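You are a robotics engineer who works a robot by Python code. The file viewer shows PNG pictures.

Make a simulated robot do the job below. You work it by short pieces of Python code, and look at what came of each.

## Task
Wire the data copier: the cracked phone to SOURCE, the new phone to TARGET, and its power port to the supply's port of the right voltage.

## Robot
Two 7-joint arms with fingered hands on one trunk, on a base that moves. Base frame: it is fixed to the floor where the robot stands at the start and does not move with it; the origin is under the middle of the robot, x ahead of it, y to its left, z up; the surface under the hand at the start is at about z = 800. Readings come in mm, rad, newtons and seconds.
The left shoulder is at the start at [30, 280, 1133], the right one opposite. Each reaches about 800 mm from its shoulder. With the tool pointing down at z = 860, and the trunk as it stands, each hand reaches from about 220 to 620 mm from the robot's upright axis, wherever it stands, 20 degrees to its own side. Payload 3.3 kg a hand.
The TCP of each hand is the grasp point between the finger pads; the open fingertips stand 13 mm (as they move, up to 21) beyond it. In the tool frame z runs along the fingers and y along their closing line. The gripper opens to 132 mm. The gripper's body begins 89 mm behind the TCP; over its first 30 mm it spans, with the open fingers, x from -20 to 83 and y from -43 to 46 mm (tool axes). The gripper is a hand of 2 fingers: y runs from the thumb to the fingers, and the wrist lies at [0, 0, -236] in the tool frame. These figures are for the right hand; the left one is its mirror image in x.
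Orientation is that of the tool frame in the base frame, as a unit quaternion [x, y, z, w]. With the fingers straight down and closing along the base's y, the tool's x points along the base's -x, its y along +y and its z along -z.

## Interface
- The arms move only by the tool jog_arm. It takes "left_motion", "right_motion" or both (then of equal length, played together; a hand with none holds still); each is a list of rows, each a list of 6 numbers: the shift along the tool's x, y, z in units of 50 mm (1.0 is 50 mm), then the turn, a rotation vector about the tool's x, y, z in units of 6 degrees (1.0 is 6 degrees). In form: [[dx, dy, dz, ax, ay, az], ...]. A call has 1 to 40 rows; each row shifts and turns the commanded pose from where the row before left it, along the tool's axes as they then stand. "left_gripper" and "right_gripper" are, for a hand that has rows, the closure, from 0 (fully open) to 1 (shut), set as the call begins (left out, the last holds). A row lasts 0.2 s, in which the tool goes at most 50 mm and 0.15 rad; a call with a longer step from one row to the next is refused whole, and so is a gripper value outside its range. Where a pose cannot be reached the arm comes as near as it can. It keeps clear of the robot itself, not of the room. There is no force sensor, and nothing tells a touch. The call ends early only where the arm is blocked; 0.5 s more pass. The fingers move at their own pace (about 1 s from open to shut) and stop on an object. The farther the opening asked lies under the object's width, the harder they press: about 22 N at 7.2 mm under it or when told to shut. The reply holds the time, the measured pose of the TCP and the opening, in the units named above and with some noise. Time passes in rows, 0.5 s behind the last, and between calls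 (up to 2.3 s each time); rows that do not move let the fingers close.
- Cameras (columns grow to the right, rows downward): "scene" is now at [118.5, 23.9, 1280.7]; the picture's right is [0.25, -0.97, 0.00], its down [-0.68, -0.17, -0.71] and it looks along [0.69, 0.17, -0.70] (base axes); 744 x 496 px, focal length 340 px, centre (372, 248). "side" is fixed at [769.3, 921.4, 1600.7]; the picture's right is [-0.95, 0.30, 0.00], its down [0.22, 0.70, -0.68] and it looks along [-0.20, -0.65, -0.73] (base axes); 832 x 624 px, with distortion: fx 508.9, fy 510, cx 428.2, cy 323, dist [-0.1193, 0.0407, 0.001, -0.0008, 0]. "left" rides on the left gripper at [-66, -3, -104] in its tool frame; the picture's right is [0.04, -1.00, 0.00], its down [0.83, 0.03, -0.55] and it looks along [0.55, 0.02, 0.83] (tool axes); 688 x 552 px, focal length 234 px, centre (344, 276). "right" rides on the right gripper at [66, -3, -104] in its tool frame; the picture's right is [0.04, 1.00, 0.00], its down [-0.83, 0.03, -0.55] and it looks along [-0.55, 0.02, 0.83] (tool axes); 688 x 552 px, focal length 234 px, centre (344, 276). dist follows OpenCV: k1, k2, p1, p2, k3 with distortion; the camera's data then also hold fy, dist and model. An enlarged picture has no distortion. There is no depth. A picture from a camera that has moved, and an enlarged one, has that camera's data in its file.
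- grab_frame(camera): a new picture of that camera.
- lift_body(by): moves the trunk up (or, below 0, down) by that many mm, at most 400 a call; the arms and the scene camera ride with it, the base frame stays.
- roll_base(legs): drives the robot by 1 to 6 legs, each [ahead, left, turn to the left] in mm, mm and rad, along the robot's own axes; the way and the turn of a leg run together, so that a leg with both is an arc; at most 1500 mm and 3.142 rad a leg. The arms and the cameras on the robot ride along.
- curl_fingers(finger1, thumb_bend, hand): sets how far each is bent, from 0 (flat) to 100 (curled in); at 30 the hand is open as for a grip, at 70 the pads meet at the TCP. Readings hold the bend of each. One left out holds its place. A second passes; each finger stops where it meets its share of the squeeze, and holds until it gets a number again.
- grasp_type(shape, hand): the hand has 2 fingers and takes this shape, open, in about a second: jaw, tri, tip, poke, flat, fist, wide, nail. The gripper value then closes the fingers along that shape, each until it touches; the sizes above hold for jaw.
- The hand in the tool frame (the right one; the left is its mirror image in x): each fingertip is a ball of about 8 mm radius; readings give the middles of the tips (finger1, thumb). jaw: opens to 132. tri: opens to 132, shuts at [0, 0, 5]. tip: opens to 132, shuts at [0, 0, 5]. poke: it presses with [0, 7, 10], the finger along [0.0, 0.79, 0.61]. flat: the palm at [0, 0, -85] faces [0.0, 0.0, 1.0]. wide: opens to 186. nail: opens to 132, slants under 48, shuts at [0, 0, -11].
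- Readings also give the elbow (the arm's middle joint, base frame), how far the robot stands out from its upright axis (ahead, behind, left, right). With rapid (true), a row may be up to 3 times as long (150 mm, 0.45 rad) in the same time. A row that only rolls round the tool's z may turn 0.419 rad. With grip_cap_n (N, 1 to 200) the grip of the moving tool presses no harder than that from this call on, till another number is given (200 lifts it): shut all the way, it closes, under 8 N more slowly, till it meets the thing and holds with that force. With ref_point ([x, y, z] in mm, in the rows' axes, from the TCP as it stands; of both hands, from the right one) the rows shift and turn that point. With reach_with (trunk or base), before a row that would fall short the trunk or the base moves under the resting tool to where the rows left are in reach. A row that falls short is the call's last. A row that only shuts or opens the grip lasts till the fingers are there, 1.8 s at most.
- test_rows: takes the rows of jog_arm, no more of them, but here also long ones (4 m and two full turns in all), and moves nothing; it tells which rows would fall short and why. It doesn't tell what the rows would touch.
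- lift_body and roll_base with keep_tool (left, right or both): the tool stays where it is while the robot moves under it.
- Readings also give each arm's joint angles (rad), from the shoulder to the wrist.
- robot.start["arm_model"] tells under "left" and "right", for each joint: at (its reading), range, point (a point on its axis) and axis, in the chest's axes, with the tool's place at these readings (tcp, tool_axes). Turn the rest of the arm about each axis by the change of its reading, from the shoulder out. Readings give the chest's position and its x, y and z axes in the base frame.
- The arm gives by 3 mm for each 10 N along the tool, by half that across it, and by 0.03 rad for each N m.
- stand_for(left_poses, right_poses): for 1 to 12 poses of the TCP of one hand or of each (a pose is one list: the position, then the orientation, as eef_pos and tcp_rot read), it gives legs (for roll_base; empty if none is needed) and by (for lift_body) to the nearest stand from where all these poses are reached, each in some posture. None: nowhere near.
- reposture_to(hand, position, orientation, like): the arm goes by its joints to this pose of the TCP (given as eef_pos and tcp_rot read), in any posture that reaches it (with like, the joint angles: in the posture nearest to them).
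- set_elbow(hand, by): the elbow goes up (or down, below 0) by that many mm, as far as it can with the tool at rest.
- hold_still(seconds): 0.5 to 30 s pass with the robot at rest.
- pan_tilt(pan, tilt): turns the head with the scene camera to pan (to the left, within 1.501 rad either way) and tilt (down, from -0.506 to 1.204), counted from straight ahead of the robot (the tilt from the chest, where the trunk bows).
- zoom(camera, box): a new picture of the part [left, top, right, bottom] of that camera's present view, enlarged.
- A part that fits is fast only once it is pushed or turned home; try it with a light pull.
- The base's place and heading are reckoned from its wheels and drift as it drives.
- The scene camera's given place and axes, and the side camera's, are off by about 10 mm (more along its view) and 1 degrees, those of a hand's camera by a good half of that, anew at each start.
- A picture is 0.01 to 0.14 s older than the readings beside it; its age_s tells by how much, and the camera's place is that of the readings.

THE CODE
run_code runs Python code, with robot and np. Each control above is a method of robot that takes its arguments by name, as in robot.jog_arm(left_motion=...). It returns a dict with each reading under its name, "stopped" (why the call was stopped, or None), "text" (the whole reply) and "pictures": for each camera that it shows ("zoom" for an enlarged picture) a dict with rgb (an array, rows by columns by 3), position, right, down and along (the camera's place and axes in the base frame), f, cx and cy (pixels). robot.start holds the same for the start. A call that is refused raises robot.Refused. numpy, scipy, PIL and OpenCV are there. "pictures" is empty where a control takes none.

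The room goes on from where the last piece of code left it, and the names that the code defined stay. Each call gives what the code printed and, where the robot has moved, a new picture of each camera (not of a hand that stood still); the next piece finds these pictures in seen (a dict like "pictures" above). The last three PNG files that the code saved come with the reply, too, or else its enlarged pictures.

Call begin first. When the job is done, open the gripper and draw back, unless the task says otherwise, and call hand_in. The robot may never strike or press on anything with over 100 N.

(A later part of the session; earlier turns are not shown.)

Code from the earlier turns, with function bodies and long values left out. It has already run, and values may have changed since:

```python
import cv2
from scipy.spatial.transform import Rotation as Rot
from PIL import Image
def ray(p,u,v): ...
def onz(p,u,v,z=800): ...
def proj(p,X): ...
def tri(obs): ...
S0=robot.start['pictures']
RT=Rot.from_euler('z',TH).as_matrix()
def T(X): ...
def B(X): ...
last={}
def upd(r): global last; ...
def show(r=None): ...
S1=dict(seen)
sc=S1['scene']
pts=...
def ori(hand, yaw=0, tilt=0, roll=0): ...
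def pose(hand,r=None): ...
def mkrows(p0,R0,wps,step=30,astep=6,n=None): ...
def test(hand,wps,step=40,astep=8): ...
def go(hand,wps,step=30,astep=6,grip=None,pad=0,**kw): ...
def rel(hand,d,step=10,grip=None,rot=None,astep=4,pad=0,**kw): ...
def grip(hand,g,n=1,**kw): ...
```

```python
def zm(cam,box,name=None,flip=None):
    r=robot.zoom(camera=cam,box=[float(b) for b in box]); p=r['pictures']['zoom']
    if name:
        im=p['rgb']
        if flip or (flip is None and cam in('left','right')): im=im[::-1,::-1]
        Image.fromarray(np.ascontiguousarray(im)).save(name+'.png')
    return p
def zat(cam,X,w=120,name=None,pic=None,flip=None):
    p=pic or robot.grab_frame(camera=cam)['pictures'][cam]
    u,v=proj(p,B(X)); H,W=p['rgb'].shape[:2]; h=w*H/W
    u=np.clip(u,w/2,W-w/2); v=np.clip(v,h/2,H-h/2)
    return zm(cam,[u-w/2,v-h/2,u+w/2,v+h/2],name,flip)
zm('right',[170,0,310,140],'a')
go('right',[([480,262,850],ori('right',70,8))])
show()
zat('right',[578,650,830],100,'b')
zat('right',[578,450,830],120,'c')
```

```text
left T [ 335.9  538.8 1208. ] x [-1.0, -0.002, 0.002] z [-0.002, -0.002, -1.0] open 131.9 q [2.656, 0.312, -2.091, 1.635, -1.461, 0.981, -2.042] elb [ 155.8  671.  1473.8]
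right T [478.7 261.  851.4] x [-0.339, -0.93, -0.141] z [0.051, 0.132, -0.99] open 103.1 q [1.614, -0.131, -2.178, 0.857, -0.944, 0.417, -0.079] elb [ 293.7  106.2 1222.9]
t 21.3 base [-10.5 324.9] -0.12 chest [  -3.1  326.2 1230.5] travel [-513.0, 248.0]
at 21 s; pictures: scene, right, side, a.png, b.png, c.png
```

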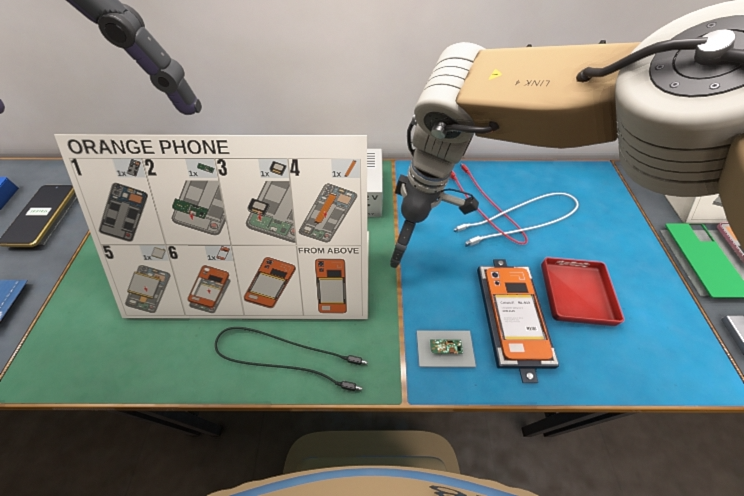

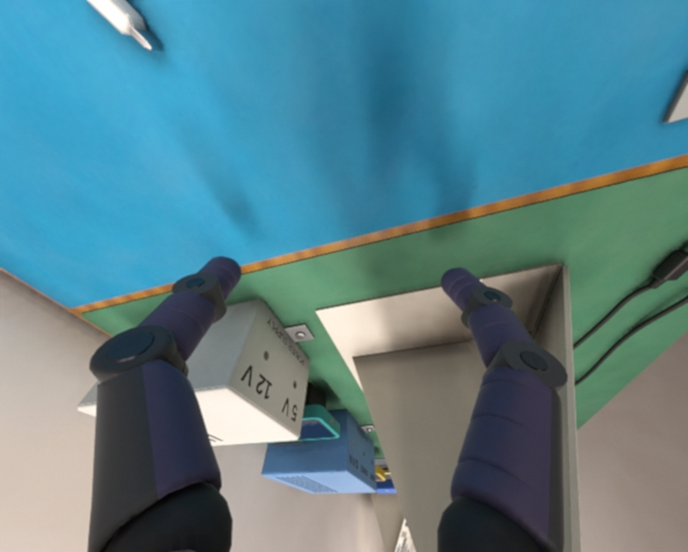

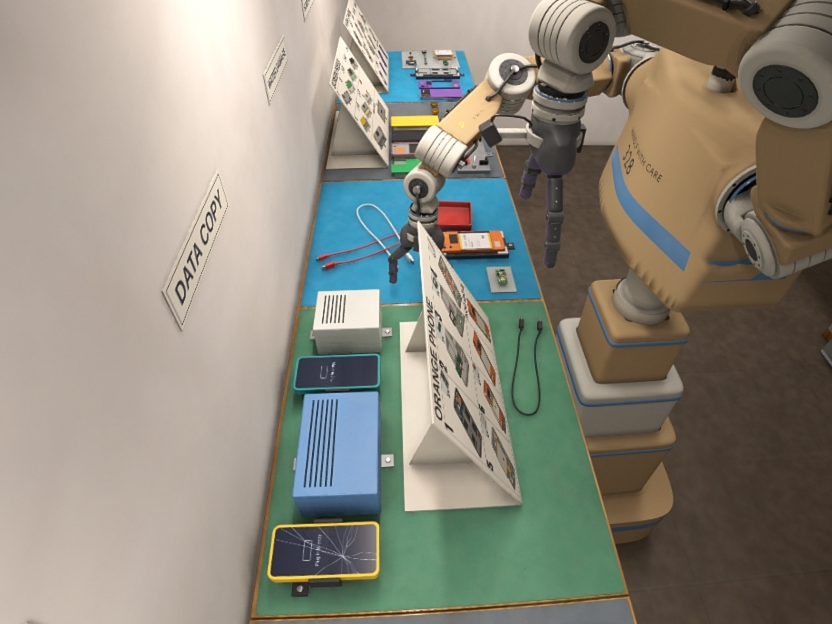

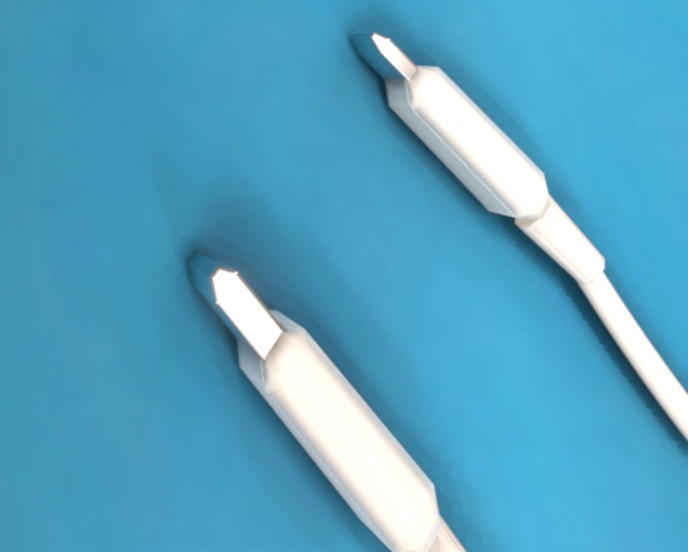

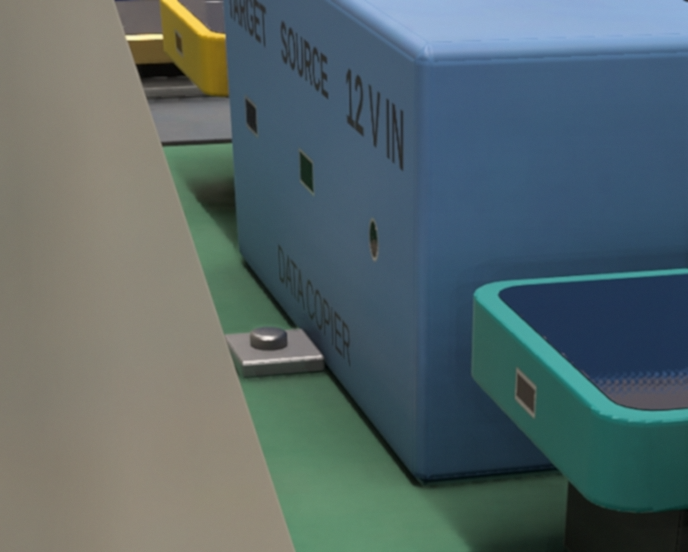

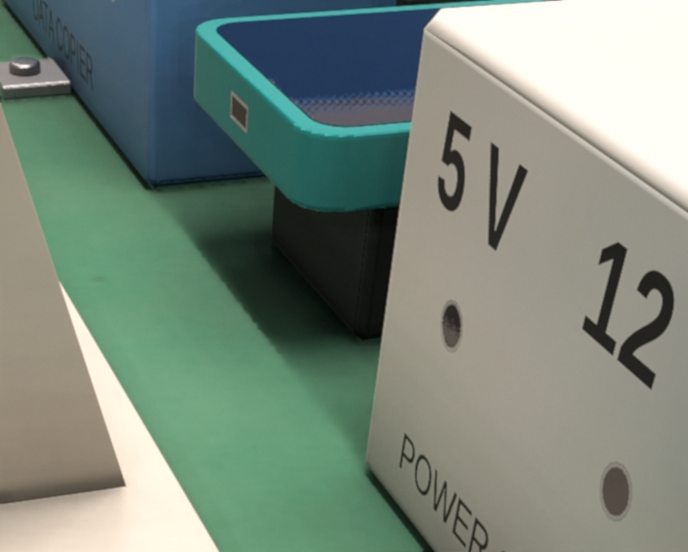

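```python
go('right',[([470,220,900],ori('right',70,0)),([400,160,1150],None),([330,130,1200],ori('right',0))],grip=0)
show()
for i,(pn,tl) in enumerate([(1.45,0.5),(-1.45,0.5)]):
    upd(robot.pan_tilt(pan=pn,tilt=tl))
    Image.fromarray(robot.grab_frame(camera='scene')['pictures']['scene']['rgb']).save('p%d.png'%i)
upd(robot.pan_tilt(pan=0,tilt=0.9))
go('left',[([335,540,1300],ori('right',0,-40))])
zm('left',[0,0,688,552],'c',flip=True)
```

```text
left T [ 336.4  536.9 1207.8] x [-1.0, -0.002, 0.002] z [-0.002, -0.0, -1.0] open 131.9 q [2.653, 0.311, -2.093, 1.634, -1.459, 0.979, -2.044] elb [ 161.1  671.9 1476.5]
right T [ 331.2  129.2 1198.8] x [-1.0, -0.006, 0.0] z [-0.0, 0.002, -1.0] open 132.3 q [2.683, 0.293, -2.122, 1.707, -1.306, 0.997, 1.243] elb [ 157.   -14.8 1477.6]
t 27.0 base [-10.5 324.9] -0.12 chest [  -6.   323.7 1231.9] travel [-513.0, 248.0]
at 35 s; pictures: scene, right, left, side, p0.png, p1.png, c.png
```

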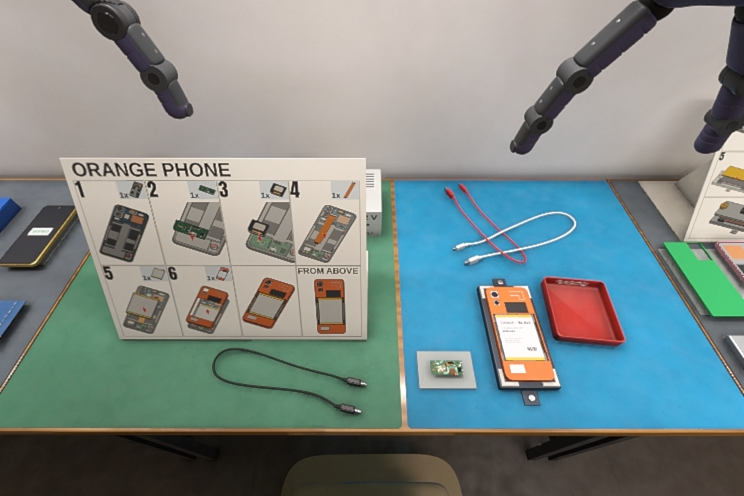

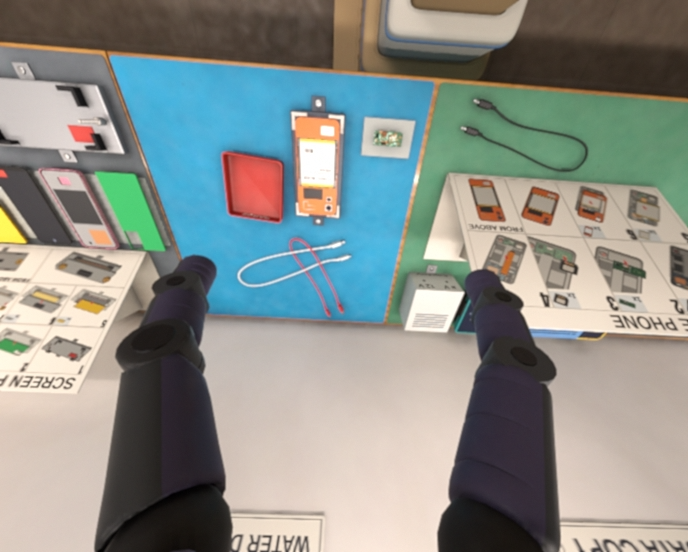

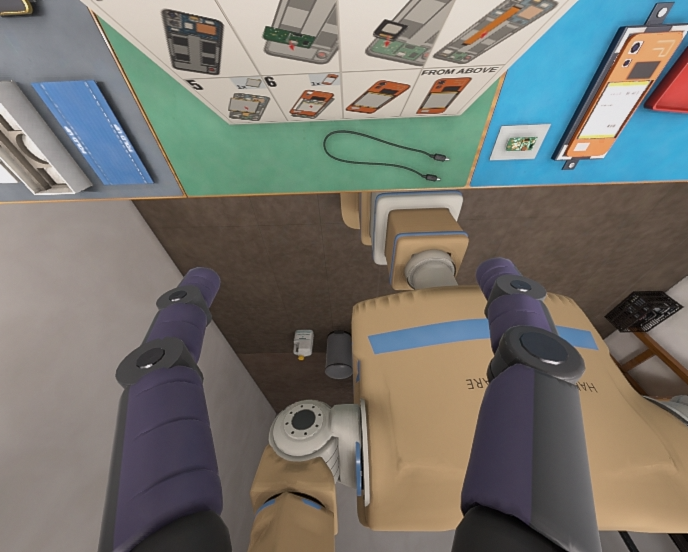

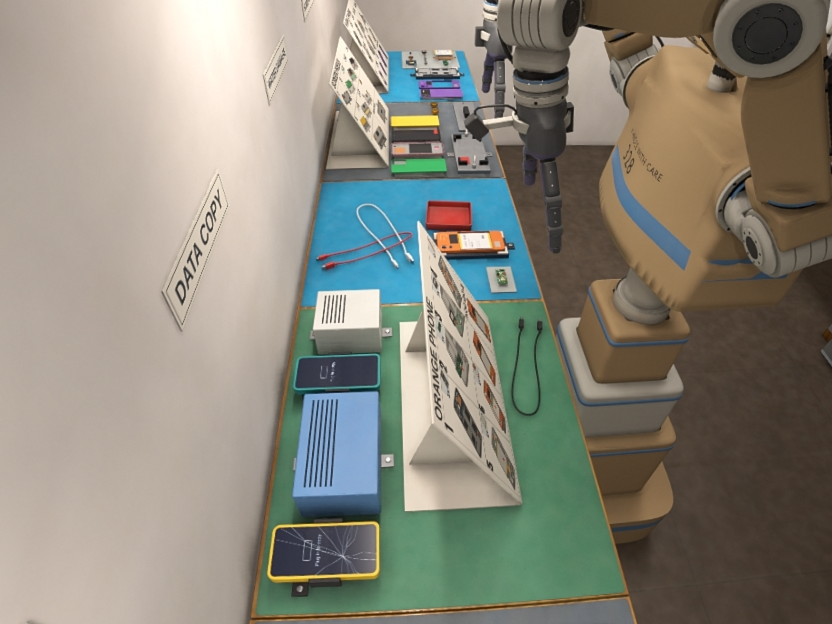

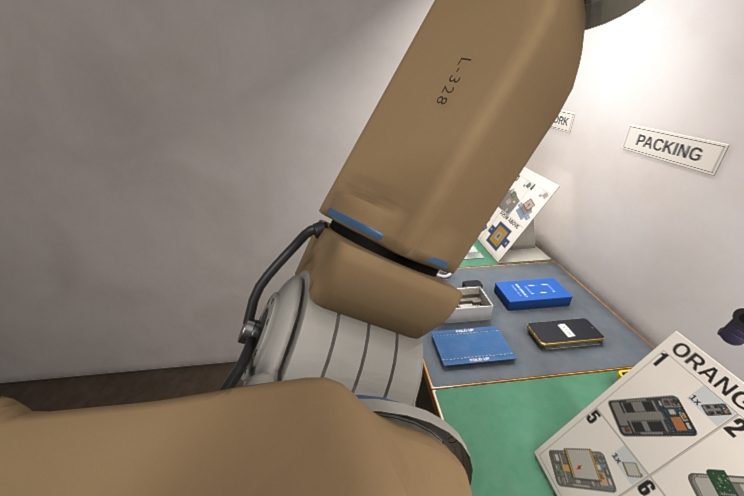

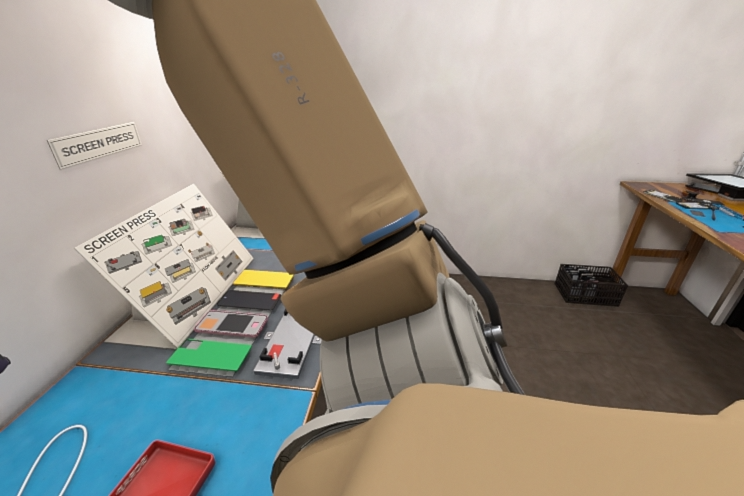

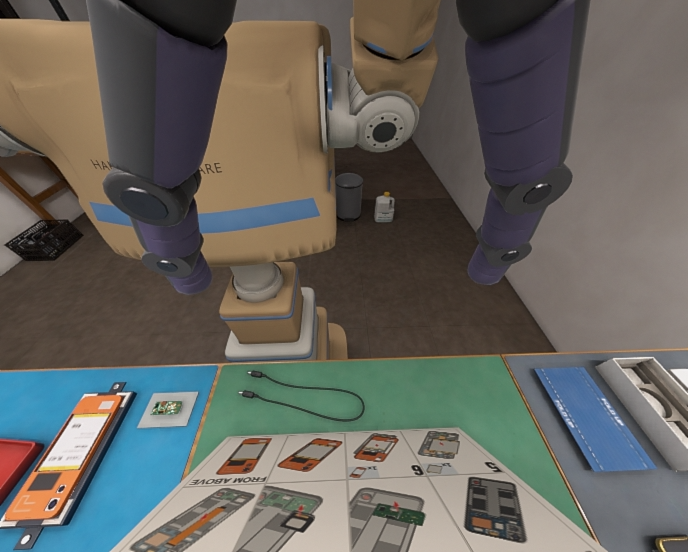

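```python
show()
go('left',[([380,548,1230],ori('left',-90)),([482,548,1120],None)],grip=0.45)
show()
```

```text
left T [ 334.5  536.8 1230.2] x [-0.987, -0.003, 0.161] z [-0.161, -0.002, -0.987] open 131.9 q [2.714, 0.0, -2.541, 1.347, -1.473, 1.412, -2.463] elb [ 155.7  590.6 1483.7]
right T [ 331.6  128.9 1198.5] x [-1.0, -0.006, 0.002] z [-0.002, 0.002, -1.0] open 132.3 q [2.683, 0.291, -2.124, 1.705, -1.306, 0.997, 1.243] elb [ 157.   -14.8 1477.6]
t 35.3 base [-10.5 324.9] -0.12 chest [  -6.   323.5 1231.9] travel [-513.0, 248.0]
left T [ 482.3  547.9 1121.8] x [-0.007, -1.0, -0.003] z [-0.0, 0.003, -1.0] open 72.9 q [2.276, -0.01, -2.557, 0.963, -1.194, 1.096, -0.754] elb [ 247.6  586.3 1398.9]
right T [ 331.1  129.1 1198.9] x [-1.0, -0.006, 0.0] z [-0.0, 0.002, -1.0] open 132.3 q [2.683, 0.295, -2.121, 1.712, -1.306, 0.995, 1.248] elb [ 154.6  -21.2 1477.5]
t 40.4 base [-10.5 324.9] -0.12 chest [  -4.8  324.9 1232.3] travel [-513.0, 248.0]
at 40 s; pictures: scene, left, side
```

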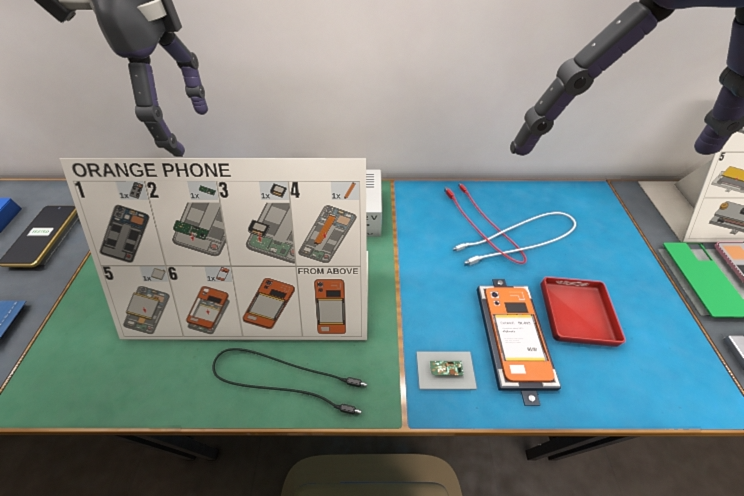

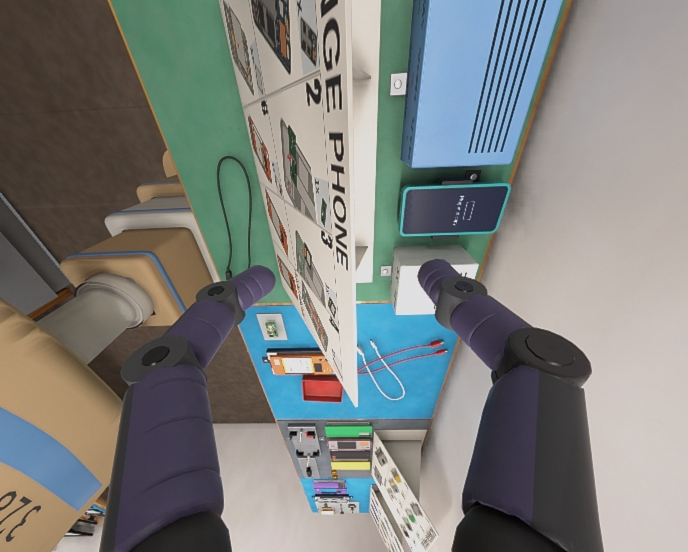

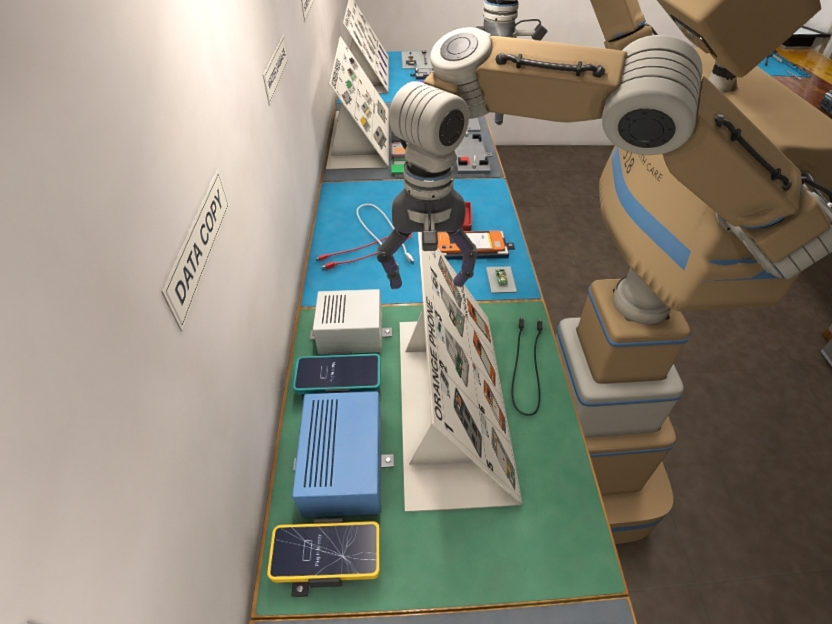

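```python
Z0=zm('side',[380,400,540,520],'a')
SIDE0=robot.grab_frame(camera='side')['pictures']['side']
go('left',[([479,548,1051],ori('left',-90))],step=15)
grip('left',1.0,n=6,grip_cap_n=8)
show(); print(last['left_fingertips'])
Z1=zm('side',[380,400,540,520])
rel('left',[-6,0,3],step=2)
show(); print(last['left_fingertips'])
Z2=zm('side',[380,400,540,520],'b')
g=lambda p:cv2.cvtColor(p['rgb'],cv2.COLOR_RGB2GRAY)
Image.fromarray(np.dstack([g(Z0),g(Z1),g(Z2)])).save('c.png')
```

```text
left T [ 478.3  550.  1050.6] x [0.002, -1.0, 0.003] z [-0.002, -0.003, -1.0] open 3.3 q [2.159, 0.136, -2.358, 1.152, -1.161, 0.791, -0.616] elb [ 267.7  627.  1372.4]
right T [ 332.8  128.8 1199.6] x [-1.0, -0.006, 0.002] z [-0.002, 0.002, -1.0] open 132.3 q [2.683, 0.295, -2.121, 1.712, -1.306, 0.995, 1.248] elb [ 155.   -16.5 1481.5]
t 46.4 base [-10.5 324.9] -0.12 chest [  -5.   325.7 1231.9] travel [-513.0, 248.0]
[[0.1, 11.4, 5.0], [0.0, -5.7, 3.3]]
left T [ 472.8  548.7 1052.5] x [0.002, -1.0, 0.003] z [0.0, -0.003, -1.0] open 3.3 q [2.173, 0.154, -2.337, 1.194, -1.166, 0.77, -0.599] elb [ 262.3  629.8 1376.6]
right T [ 332.8  129.  1199.6] x [-1.0, -0.006, 0.002] z [-0.002, 0.002, -1.0] open 132.3 q [2.683, 0.295, -2.121, 1.712, -1.306, 0.995, 1.248] elb [ 155.   -16.5 1481.5]
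t 47.6 base [-10.5 324.9] -0.12 chest [  -4.9  325.9 1231.9] travel [-513.0, 248.0]
[[0.5, 11.0, 4.7], [0.0, -5.7, 3.3]]
at 48 s; pictures: scene, left, side, a.png, b.png, c.png
```

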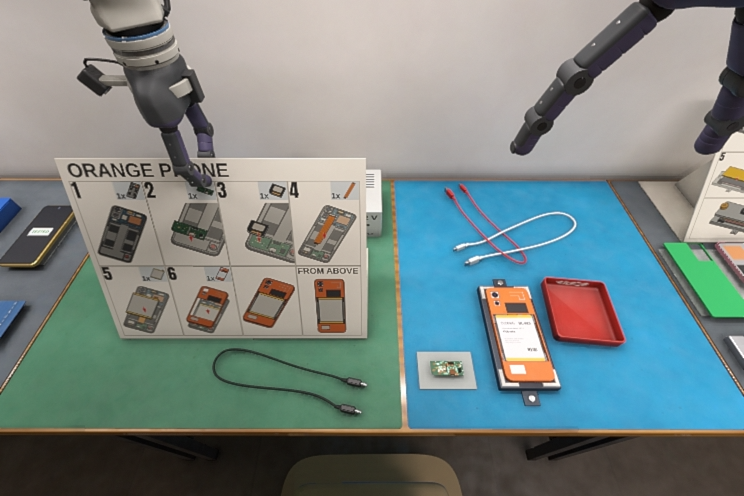

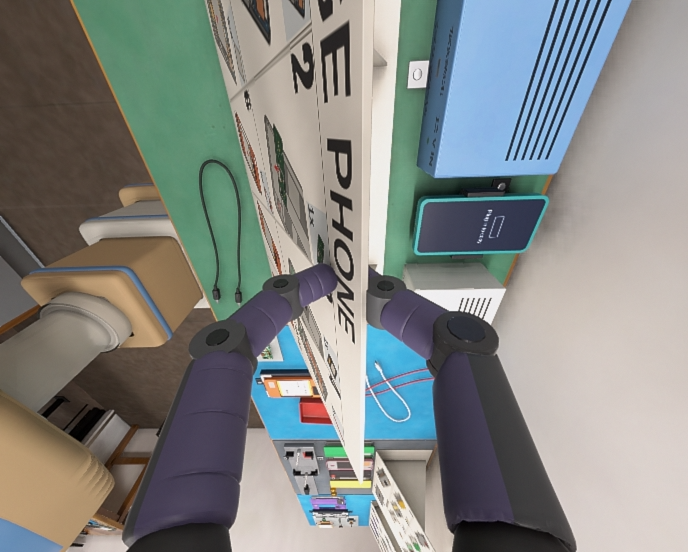

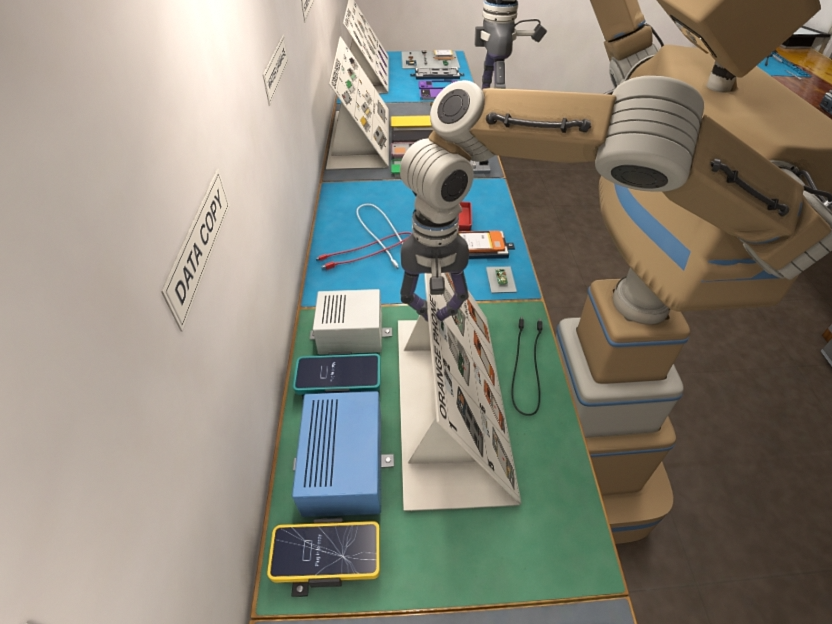

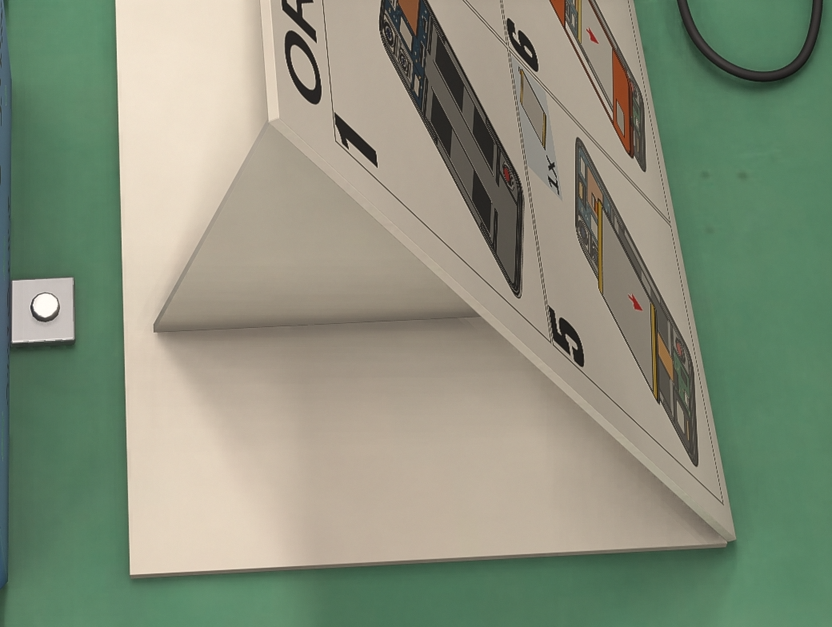

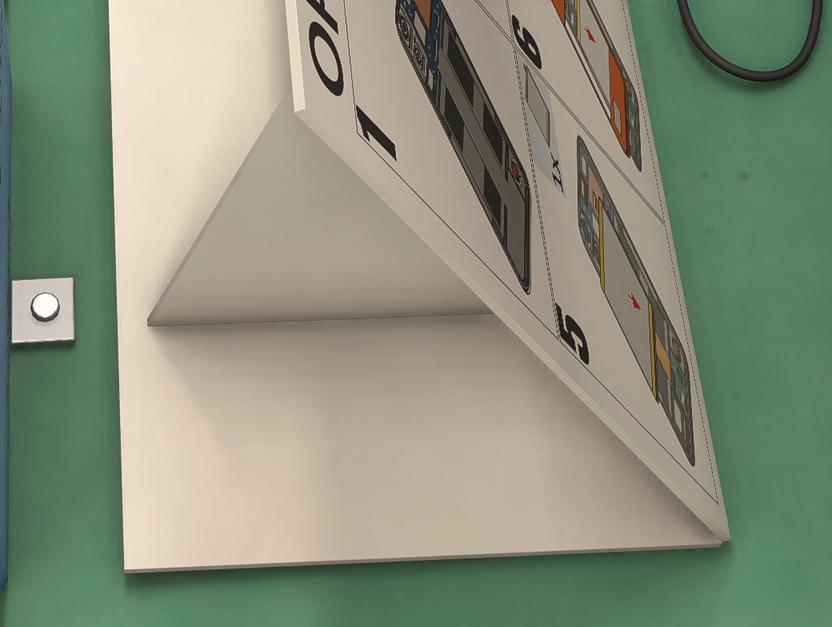

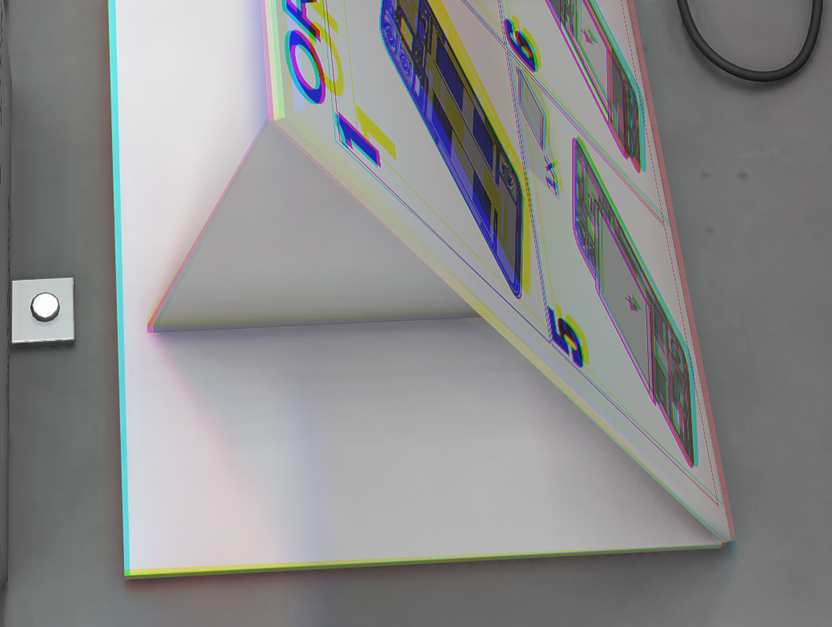

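```python
rel('left',[5,0,-3],step=2)
grip('left',0.45,n=3)
go('left',[([480,548,1130],ori('left',-90)),([330,600,1230],ori('left',-40))])
upd(robot.roll_base(legs=[[35,0,0]]))
show()
test('right',[([450,140,1050],ori('right',0,20)),([640,130,900],ori('right',10,35)),([715,140,812],ori('right',20,40))])
```

```text
left T [ 369.9  599.9 1228.2] x [0.767, -0.642, -0.005] z [-0.006, 0.001, -1.0] open 72.3 q [2.791, 0.37, -2.309, 1.628, -1.482, 1.051, 0.168] elb [ 163.6  689.  1489.8]
right T [ 371.   128.9 1196.9] x [-1.0, -0.008, 0.008] z [-0.008, 0.003, -1.0] open 132.3 q [2.681, 0.297, -2.119, 1.714, -1.304, 0.991, 1.25] elb [ 191.3  -15.5 1481.2]
t 54.0 base [ 21.1 322.6] -0.0 chest [  34.6  324.9 1233.4] travel [-515.0, 246.0]
right hand would fall short: row 15 (row 15: joint 3 at its end (1 is at the shoulder); short by 15.0 mm and 0.017 rad; the last pose is in reach with the trunk moved by -150.0 mm; with reach_with the robot looks for a place from which the rows are in reach)
right fingertips at the last pose, as now bent (base frame): [[723.0, 35.0, 812.0], [737.0, -112.0, 813.0]]
at 54 s; pictures: scene, right, left, side
```

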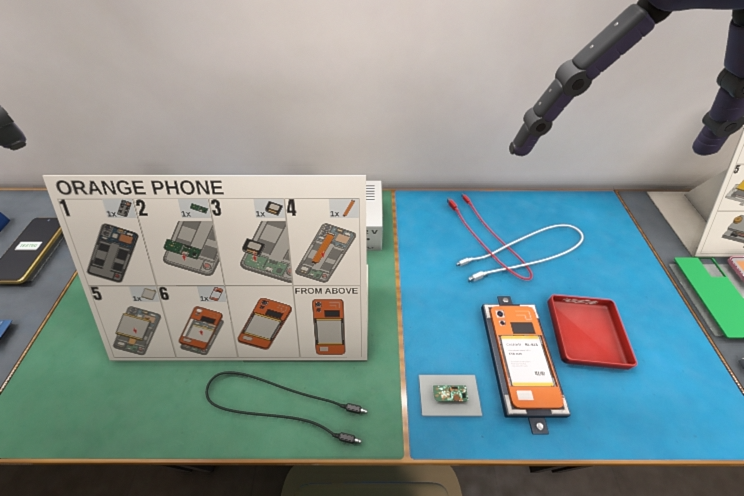

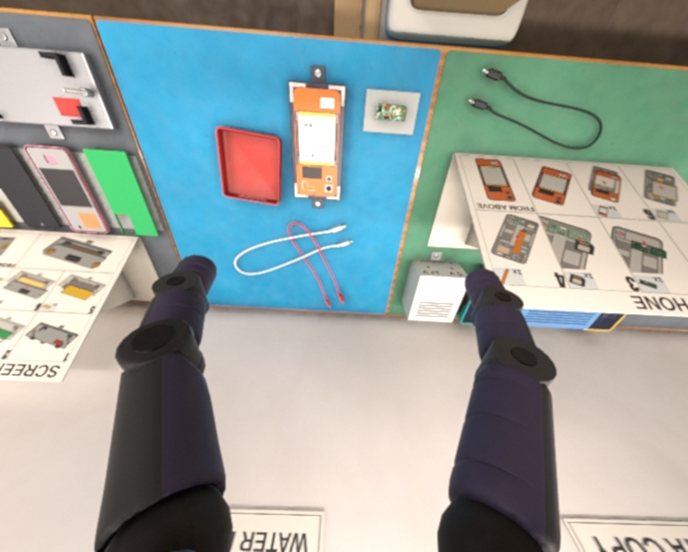

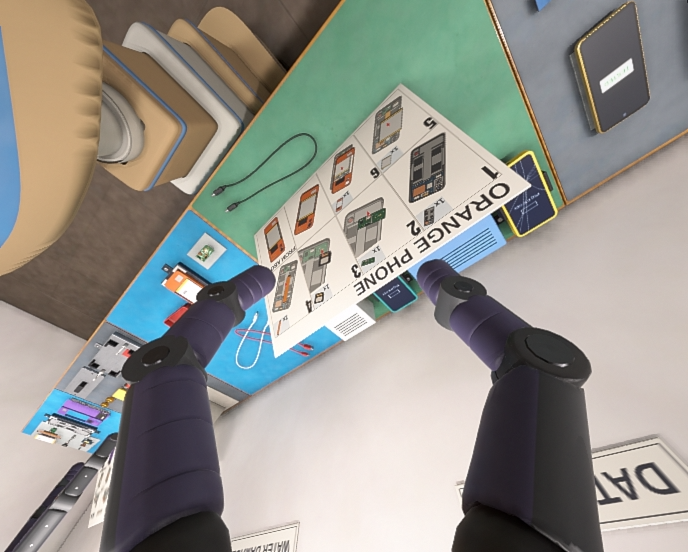

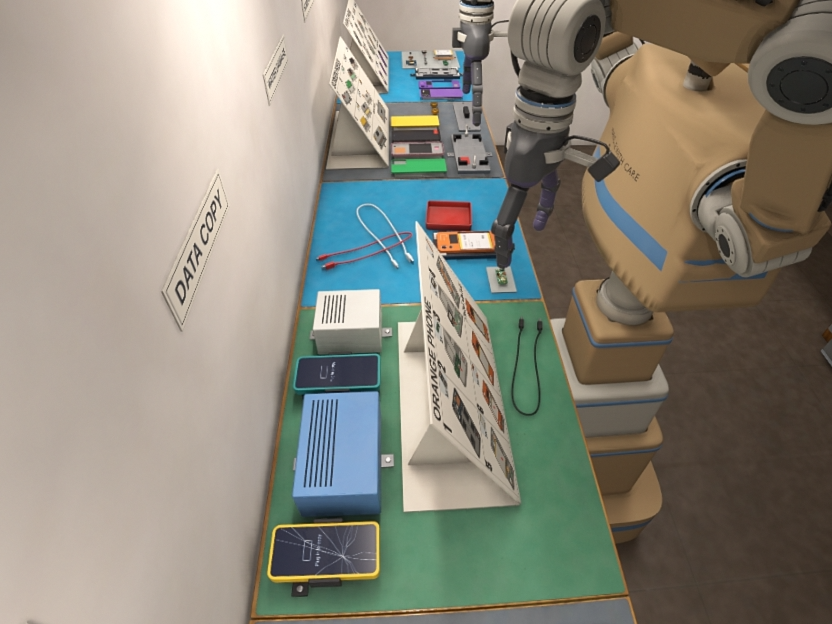

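```python
S2=dict(seen)
def onplane(p,u,v,ax,val):
    o,d=ray(p,u,v);o=T(o);d=T(d);return o+d*(val-o[ax])/d[ax]
for V in (450,480,510):
    print(V,onplane(S2['side'],648,296,1,V),onplane(S2['side'],662,258,1,V))
for V in (300,350): print('front',onplane(S2['side'],583,190,1,V))
for uv in [(551,322),(560,410),(566,300),(578,382)]:
    print(uv,[onplane(S2['side'],*uv,1,V) for V in (200,450)])
AM=robot.start['arm_model']
def fk(hand,q):
    m=AM[hand]; Rm=np.eye(3); t=np.zeros(3); pts=[]
    for i in range(7):
        pts.append(Rm@np.array(m['point'][i])+t)
        Ri=Rot.from_rotvec(np.array(m['axis'][i])*(q[i]-m['at'][i])).as_matrix(); pi=np.array(m['point'][i])
        t=t+Rm@(pi-Ri@pi); Rm=Rm@Ri
    return Rm@np.array(m['tcp'])+t,Rm@np.array(m['tool_axes']).T,np.array(pts)
def chest(r=None):
    r=r or last
    return T(r['chest position']),RT.T@np.array(r['chest axes']).T
for h in ('left','right'):
    p,R,pts=fk(h,last[h+'_joint angles']); c,C=chest()
    print(c+C@p,pose(h)[0])
from scipy.optimize import least_squares
def ik(hand,p,R,q0=None,cc=None):
    c,C=cc or chest(); q0=np.array(q0 if q0 is not None else last[hand+'_joint angles'])
    rg=np.array(AM[hand]['range']); pl=C.T@(np.array(p)-c); Rl=C.T@R
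    def f(q):
        a,b,_=fk(hand,q); return np.r_[a-pl,200*Rot.from_matrix(b@Rl.T).as_rotvec(),0.3*(q-q0)]
    s=least_squares(f,np.clip(q0,rg[:,0]+.031,rg[:,1]-.031),bounds=(rg[:,0]+.03,rg[:,1]-.03))
    return s.x,np.linalg.norm(s.fun[:6]),c+fk(hand,s.x)[2]@C.T
for dz in (0,-50,-100):
    c,C=chest()
    for tl in (25,30,35,40):
        q,e,pts=ik('right',[715,140,810],ori('right',20,tl),cc=(c+[0,0,dz],C)); print(dz,tl,round(e,1),np.round(q,2).tolist())
```

```text
450 [ 84.5 450.  971.1] [  88.   450.  1060.9]
480 [ 105.2  480.  1001. ] [ 108.6  480.  1086.5]
510 [ 125.9  510.  1030.9] [ 129.2  510.  1112.2]
front [ 194.7  300.  1100.1]
front [ 215.6  350.  1132.1]
(551, 322) [array([151.5, 200. , 638.9]), array([256.2, 450. , 911.7])]
(560, 410) [array([ 44.3, 200. , 216.3]), array([179.4, 450. , 608.9])]
(566, 300) [array([127.1, 200. , 717.8]), array([238.7, 450. , 968.2])]
(578, 382) [array([ 18., 200., 366.]), array([160.6, 450. , 716.2])]
[ 366.  599. 1231.] [ 369.9  599.9 1228.2]
[ 368.2  128.2 1200.3] [ 371.   128.9 1196.9]
0 25 40.5 [1.31, -0.07, -2.54, 0.22, -0.33, 0.46, 0.72]
0 30 30.2 [1.29, -0.06, -2.54, 0.21, -0.27, 0.42, 0.73]
0 35 20.8 [1.26, -0.05, -2.54, 0.21, -0.21, 0.37, 0.74]
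0 40 12.6 [1.24, -0.04, -2.54, 0.2, -0.13, 0.32, 0.76]
-50 25 28.7 [1.41, -0.08, -2.54, 0.23, -0.41, 0.55, 0.7]
-50 30 17.2 [1.39, -0.07, -2.54, 0.22, -0.35, 0.52, 0.72]
-50 35 6.4 [1.37, -0.06, -2.54, 0.22, -0.29, 0.48, 0.74]
-50 40 0.0 [1.42, 0.03, -2.49, 0.44, -0.22, 0.3, 0.74]
-100 25 21.0 [1.52, -0.08, -2.54, 0.25, -0.49, 0.63, 0.69]
-100 30 8.6 [1.5, -0.08, -2.54, 0.24, -0.44, 0.61, 0.71]
-100 35 0.0 [1.57, 0.01, -2.54, 0.48, -0.33, 0.45, 0.78]
-100 40 0.0 [1.61, 0.11, -2.43, 0.71, -0.3, 0.22, 0.73]
at 54 s; pictures: none, as the robot has not moved
```

```python
upd(robot.roll_base(legs=[[15,0,0]]))
upd(robot.lift_body(by=-70))
go('right',[([420,130,1050],ori('right',100)),([520,110,980],ori('right',200,-20)),([650,115,880],ori('right',200,-42))],grip=0.6,grip_cap_n=15)
show()
```

```text
left T [ 381.5  599.7 1159.4] x [0.767, -0.642, -0.001] z [0.0, 0.002, -1.0] open 72.3 q [2.82, 0.377, -2.314, 1.651, -1.461, 1.052, 0.19] elb [ 179.9  691.6 1418.2]
right T [649.4 113.5 879.7] x [0.702, 0.257, 0.665] z [0.625, 0.226, -0.747] open 51.6 q [1.822, 0.51, -2.215, 1.482, -0.464, -0.209, -2.51] elb [ 325.1  -77.3 1206. ]
t 65.7 base [ 35.5 324.2] -0.17 chest [  49.1  324.1 1164.9] travel [-445.0, 316.0]
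at 66 s; pictures: scene, right, left, side
```

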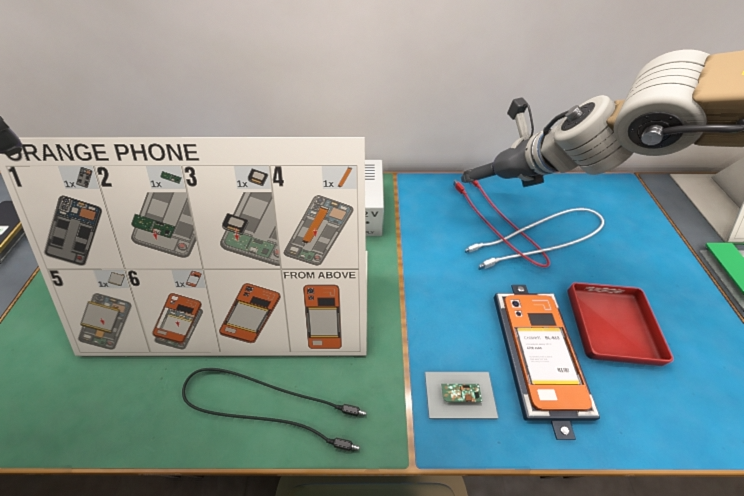

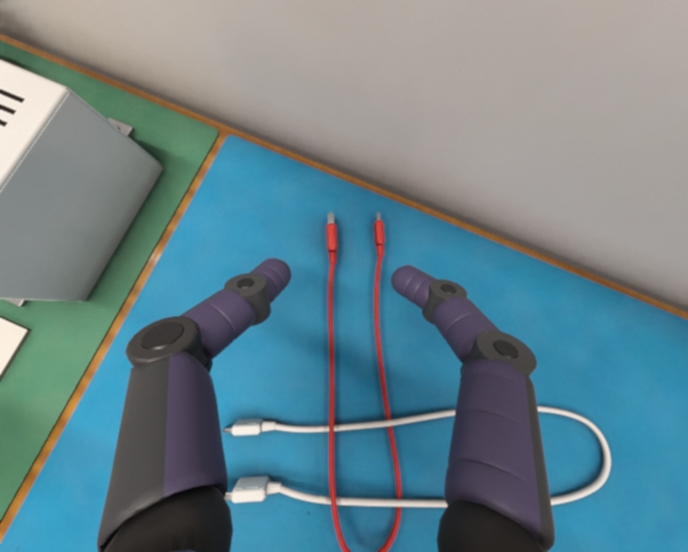

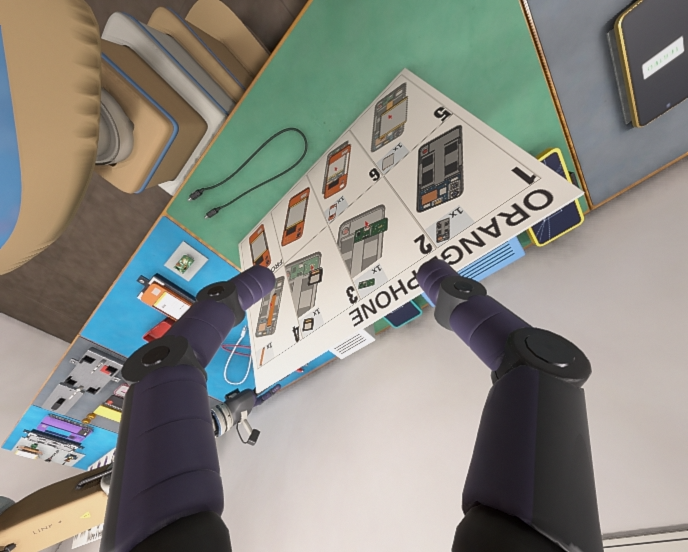

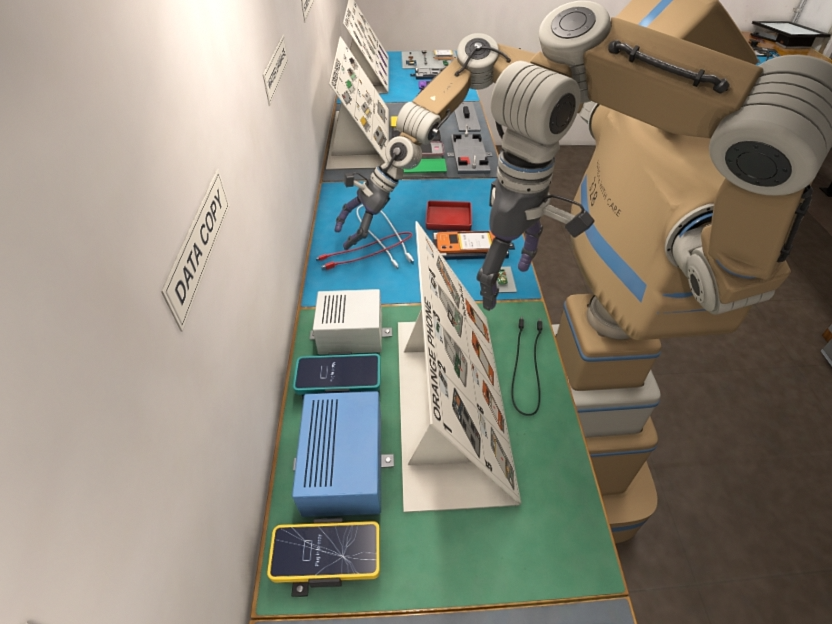

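```python
def snap(hand):
    r=robot.grab_frame(camera=hand); p=r['pictures'][hand]
    return p
r=robot.grab_frame(camera='right'); print([k for k in r.keys()])
CAL={'right':[],'left':[]}
def calshot(hand):
    upd(robot.hold_still(seconds=0.5))
    r=robot.grab_frame(camera=hand); CAL[hand].append(r['pictures'][hand])
calshot('right')
poses=[([480,90,930],200,-20,0),([400,100,920],180,0,0),([380,150,930],140,10,0),([380,60,930],100,0,0),([400,120,960],90,-15,10),([380,100,920],50,10,0),([400,80,930],0,0,0),([380,120,960],0,-15,-15),([420,100,930],-40,5,0),([360,40,950],0,15,15),([420,120,1020],30,20,0)]
for p,y,t,ro in poses:
    r=go('right',[(p,ori('right',y,t,ro))],step=40,astep=8,grip=0)
    print(pose('right')[0],last['right_joint angles'])
    calshot('right')
```

```text
['stopped', 'text', 'taken', 'pictures']
[480.   91.2 928.9] [2.14, 0.654, -2.114, 2.03, -1.009, -0.017, -2.152]
[400.7 101.  920.8] [2.122, 0.506, -2.044, 1.998, -1.194, 0.325, -1.688]
[379.6 148.2 930. ] [2.051, 0.475, -1.918, 1.925, -1.204, 0.464, -0.979]
[381.6  60.5 929.2] [2.15, 0.668, -2.005, 2.117, -1.281, 0.314, -0.344]
[399.1 122.7 961.1] [2.243, 0.061, -2.213, 1.642, -1.292, 0.735, -0.248]
[380.5  96.8 918.8] [2.173, 0.71, -2.065, 2.26, -1.073, 0.15, 0.649]
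[399.9  81.6 930.1] [2.157, 0.564, -2.044, 2.012, -1.23, 0.346, 1.403]
[380.  120.3 960.4] [2.251, 0.059, -2.246, 1.653, -1.274, 0.827, 1.365]
[420.2 100.1 929.7] [2.187, 0.424, -2.112, 1.965, -1.162, 0.316, 2.168]
[358.9  40.7 947.7] [2.4, 1.138, -2.161, 2.485, -1.094, 0.106, 1.381]
[ 418.7  120.9 1020.9] [2.447, 0.665, -2.009, 2.222, -1.068, 0.278, 1.052]
at 90 s; pictures: scene, right, side
```

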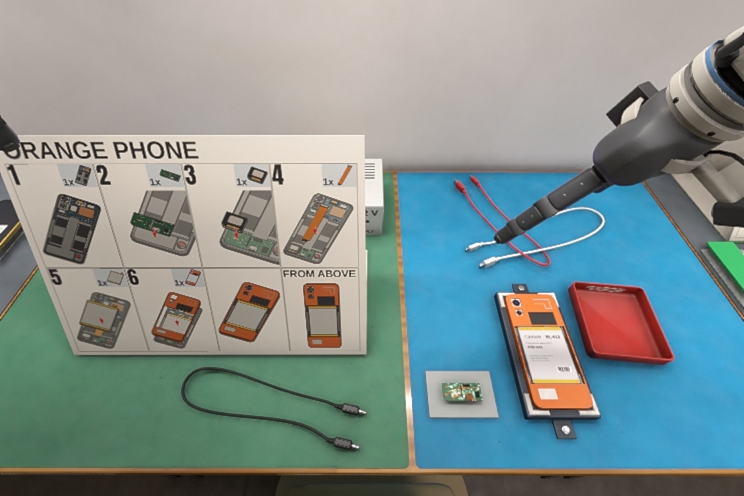

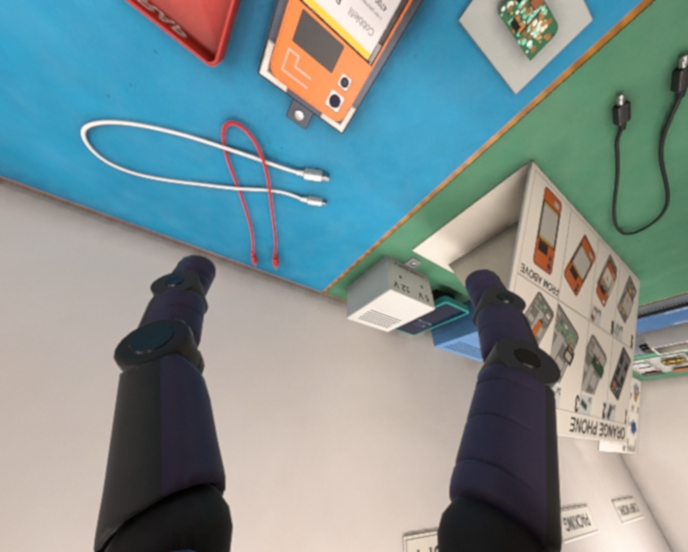

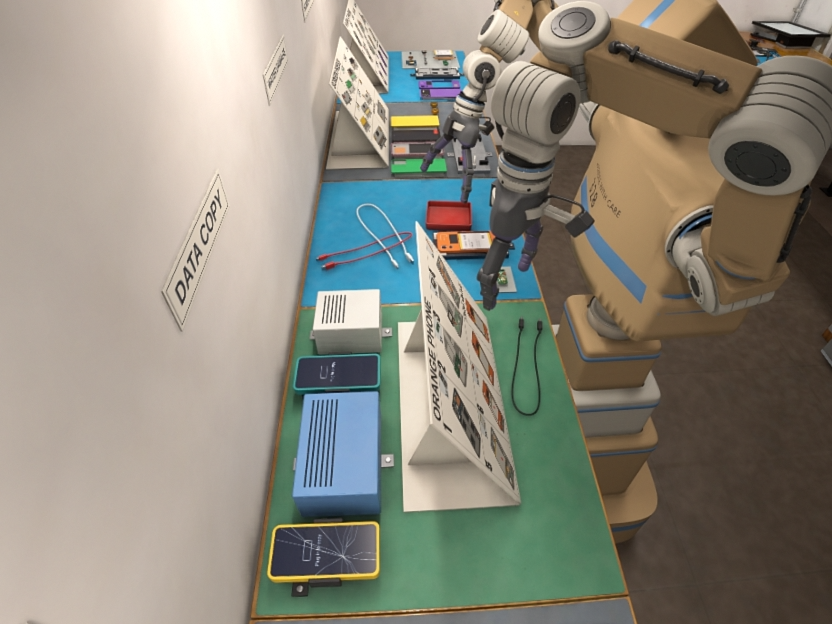

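```python
sift=cv2.SIFT_create(contrastThreshold=0.02)
def camRt(p):
    R=np.column_stack([p['right'],p['down'],p['along']]); u,_,vt=np.linalg.svd(R)
    return u@vt,np.array(p['position'],float)
def feats(p):
    g=cv2.cvtColor(p['rgb'],cv2.COLOR_RGB2GRAY); g=cv2.resize(g,None,fx=2,fy=2,interpolation=cv2.INTER_CUBIC)
    m=np.full(g.shape,255,np.uint8); m[490:,170:490]=0; m[490:,860:1200]=0
    k,d=sift.detectAndCompute(g,m)
    return (np.array([a.pt for a in k])+0.25)/2,d     # continuous coords (pixel centre = i+0.5)
def calib(views,off=0.0):
    F=[feats(p) for p in views]; bf=cv2.BFMatcher(); M=[]
    Rt=[camRt(p) for p in views]; f=views[0]['f'];c=np.array([views[0]['cx'],views[0]['cy']])
    for i in range(len(views)):
        for j in range(i+1,len(views)):
            for a,b in bf.knnMatch(F[i][1],F[j][1],k=2):
                if a.distance<0.72*b.distance: M.append((i,j,*F[i][0][a.queryIdx],*F[j][0][a.trainIdx]))
    M=np.array(M); I=M[:,0].astype(int);J=M[:,1].astype(int)
    a=np.c_[(M[:,2:4]+off-c)/f,np.ones(len(M))]; b=np.c_[(M[:,4:6]+off-c)/f,np.ones(len(M))]
    R0=np.array([x[0] for x in Rt]); t0=np.array([x[1] for x in Rt]); n=len(views)
    def res(x,sel,full=False):
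        e=x[6:].reshape(n,6)
        R=Rot.from_rotvec(e[:,3:]*1e-3).as_matrix()@R0@Rot.from_rotvec(x[3:6]*1e-3).as_matrix(); t=t0+R0@x[:3]+e[:,:3]
        da=np.einsum('nij,nj->ni',R[I[sel]],a[sel]); db=np.einsum('nij,nj->ni',R[J[sel]],b[sel]); bl=t[J[sel]]-t[I[sel]]
        na=np.cross(bl,db); nb=np.cross(bl,da); v=(da*na).sum(1)
        ga=np.einsum('nji,nj->ni',R[I[sel]],na)[:,:2]; gb=np.einsum('nji,nj->ni',R[J[sel]],nb)[:,:2]
        r=f*v/np.sqrt((ga**2).sum(1)+(gb**2).sum(1))
        if full:
            nn=np.cross(da,db); s=(np.cross(bl,db)*nn).sum(1)/(nn**2).sum(1); s2=(np.cross(bl,da)*nn).sum(1)/(nn**2).sum(1)
            return r,t[I[sel]]+da*s[:,None],np.minimum(s,s2)
        return np.r_[r/0.6,(e[:,:3]/0.4).ravel(),(e[:,3:]/1.5).ravel(),x[:3]/10,x[3:6]/20]
    x=np.zeros(6+6*n); al=np.ones(len(M),bool)
    for th in (12,4,1.5,1.0):
        r,X,s=res(x,al,True); sel=(abs(r)<th)&(s>60)&(s<900)&(X[:,2]>780)&(X[:,2]<1100)
        o=least_squares(res,x,args=(sel,),loss='soft_l1'); x=o.x
        r,X,s=res(x,sel,True); print(th,sel.sum(),np.round(r.std(),2),np.round(x[:6],2).tolist())
    print('sd',np.round(np.sqrt(np.diag(np.linalg.inv(o.jac.T@o.jac)))[:6],2).tolist(),'view err',np.round(x[6:].reshape(n,6).std(0),2).tolist())
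    return x,X
xr,X=calib(CAL['right'])
print(np.histogram(X[:,2],bins=np.arange(790,830,2)))
```

```text
12 2335 2.28 [1.74, -4.99, 5.0, 3.68, -7.0, -9.84]
4 2182 0.8 [1.75, -4.95, 4.61, 3.31, -6.87, -10.47]
1.5 2036 0.4 [1.68, -4.96, 4.82, 3.97, -6.33, -10.63]
1.0 1960 0.33 [1.62, -5.29, 5.19, 3.07, -5.87, -11.1]
sd [0.28, 0.53, 0.91, 1.17, 1.32, 1.63] view err [0.31, 0.29, 0.51, 1.15, 0.97, 0.67]
(array([  2,   2,   7,  10,  15,  29,  23,  37,  80,  61,  73, 252, 117,  98,  62,  73, 668, 255,  35]), array([790, 792, 794, 796, 798, 800, 802, 804, 806, 808, 810, 812, 814, 816, 818, 820, 822, 824, 826, 828]))
at 90 s; pictures: none, as the robot has not moved
```

```python
CX={'right':xr[:6].copy(),'left':np.zeros(6)}
NOM={}
def toolcam_nominal(hand):
    s=1 if hand=='right' else -1
    p=robot.start['pictures'][hand]; R,t=camRt(p)
    return R,t
p=robot.grab_frame(camera='right')['pictures']['right']
z=zm('right',[140,220,260,316])
print({k:np.round(v,4).tolist() for k,v in p.items() if k!='rgb'});print({k:np.round(v,4).tolist() for k,v in z.items() if k!='rgb'})
# nominal mount from many readings
Rs=[];ts=[]
for i in range(12):
    r=upd(robot.jog_arm(right_motion=[[0.]*6],left_motion=[[0.]*6])) if i<3 else None
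    if r is None: break
    for h in ('right','left'):
        if h in r['pictures']:
            R,t=camRt(r['pictures'][h]); Rt_=Rot.from_quat(r[h+'_tcp_rot']).as_matrix()
            print(h,np.round(Rt_.T@(t-np.array(r[h+'_eef_pos'])),1),np.round(Rt_.T@R,3).tolist())
```

```text
{'position': [342.3, -14.8, 1096.4], 'right': [-0.317, 0.9483, -0.0167], 'down': [0.5585, 0.2009, 0.8047], 'along': [0.7665, 0.2458, -0.5933], 'f': 233.7, 'cx': 344.0, 'cy': 276.0, 'age_s': 0.033}
{'position': [342.3, -14.8, 1096.4], 'right': [-0.317, 0.9483, -0.0167], 'down': [0.5585, 0.2009, 0.8047], 'along': [0.7665, 0.2458, -0.5933], 'f': 1340.1, 'cx': 1169.6, 'cy': 321.9, 'age_s': 0.033}
at 91 s; pictures: scene, side, 096_zoom.png
```

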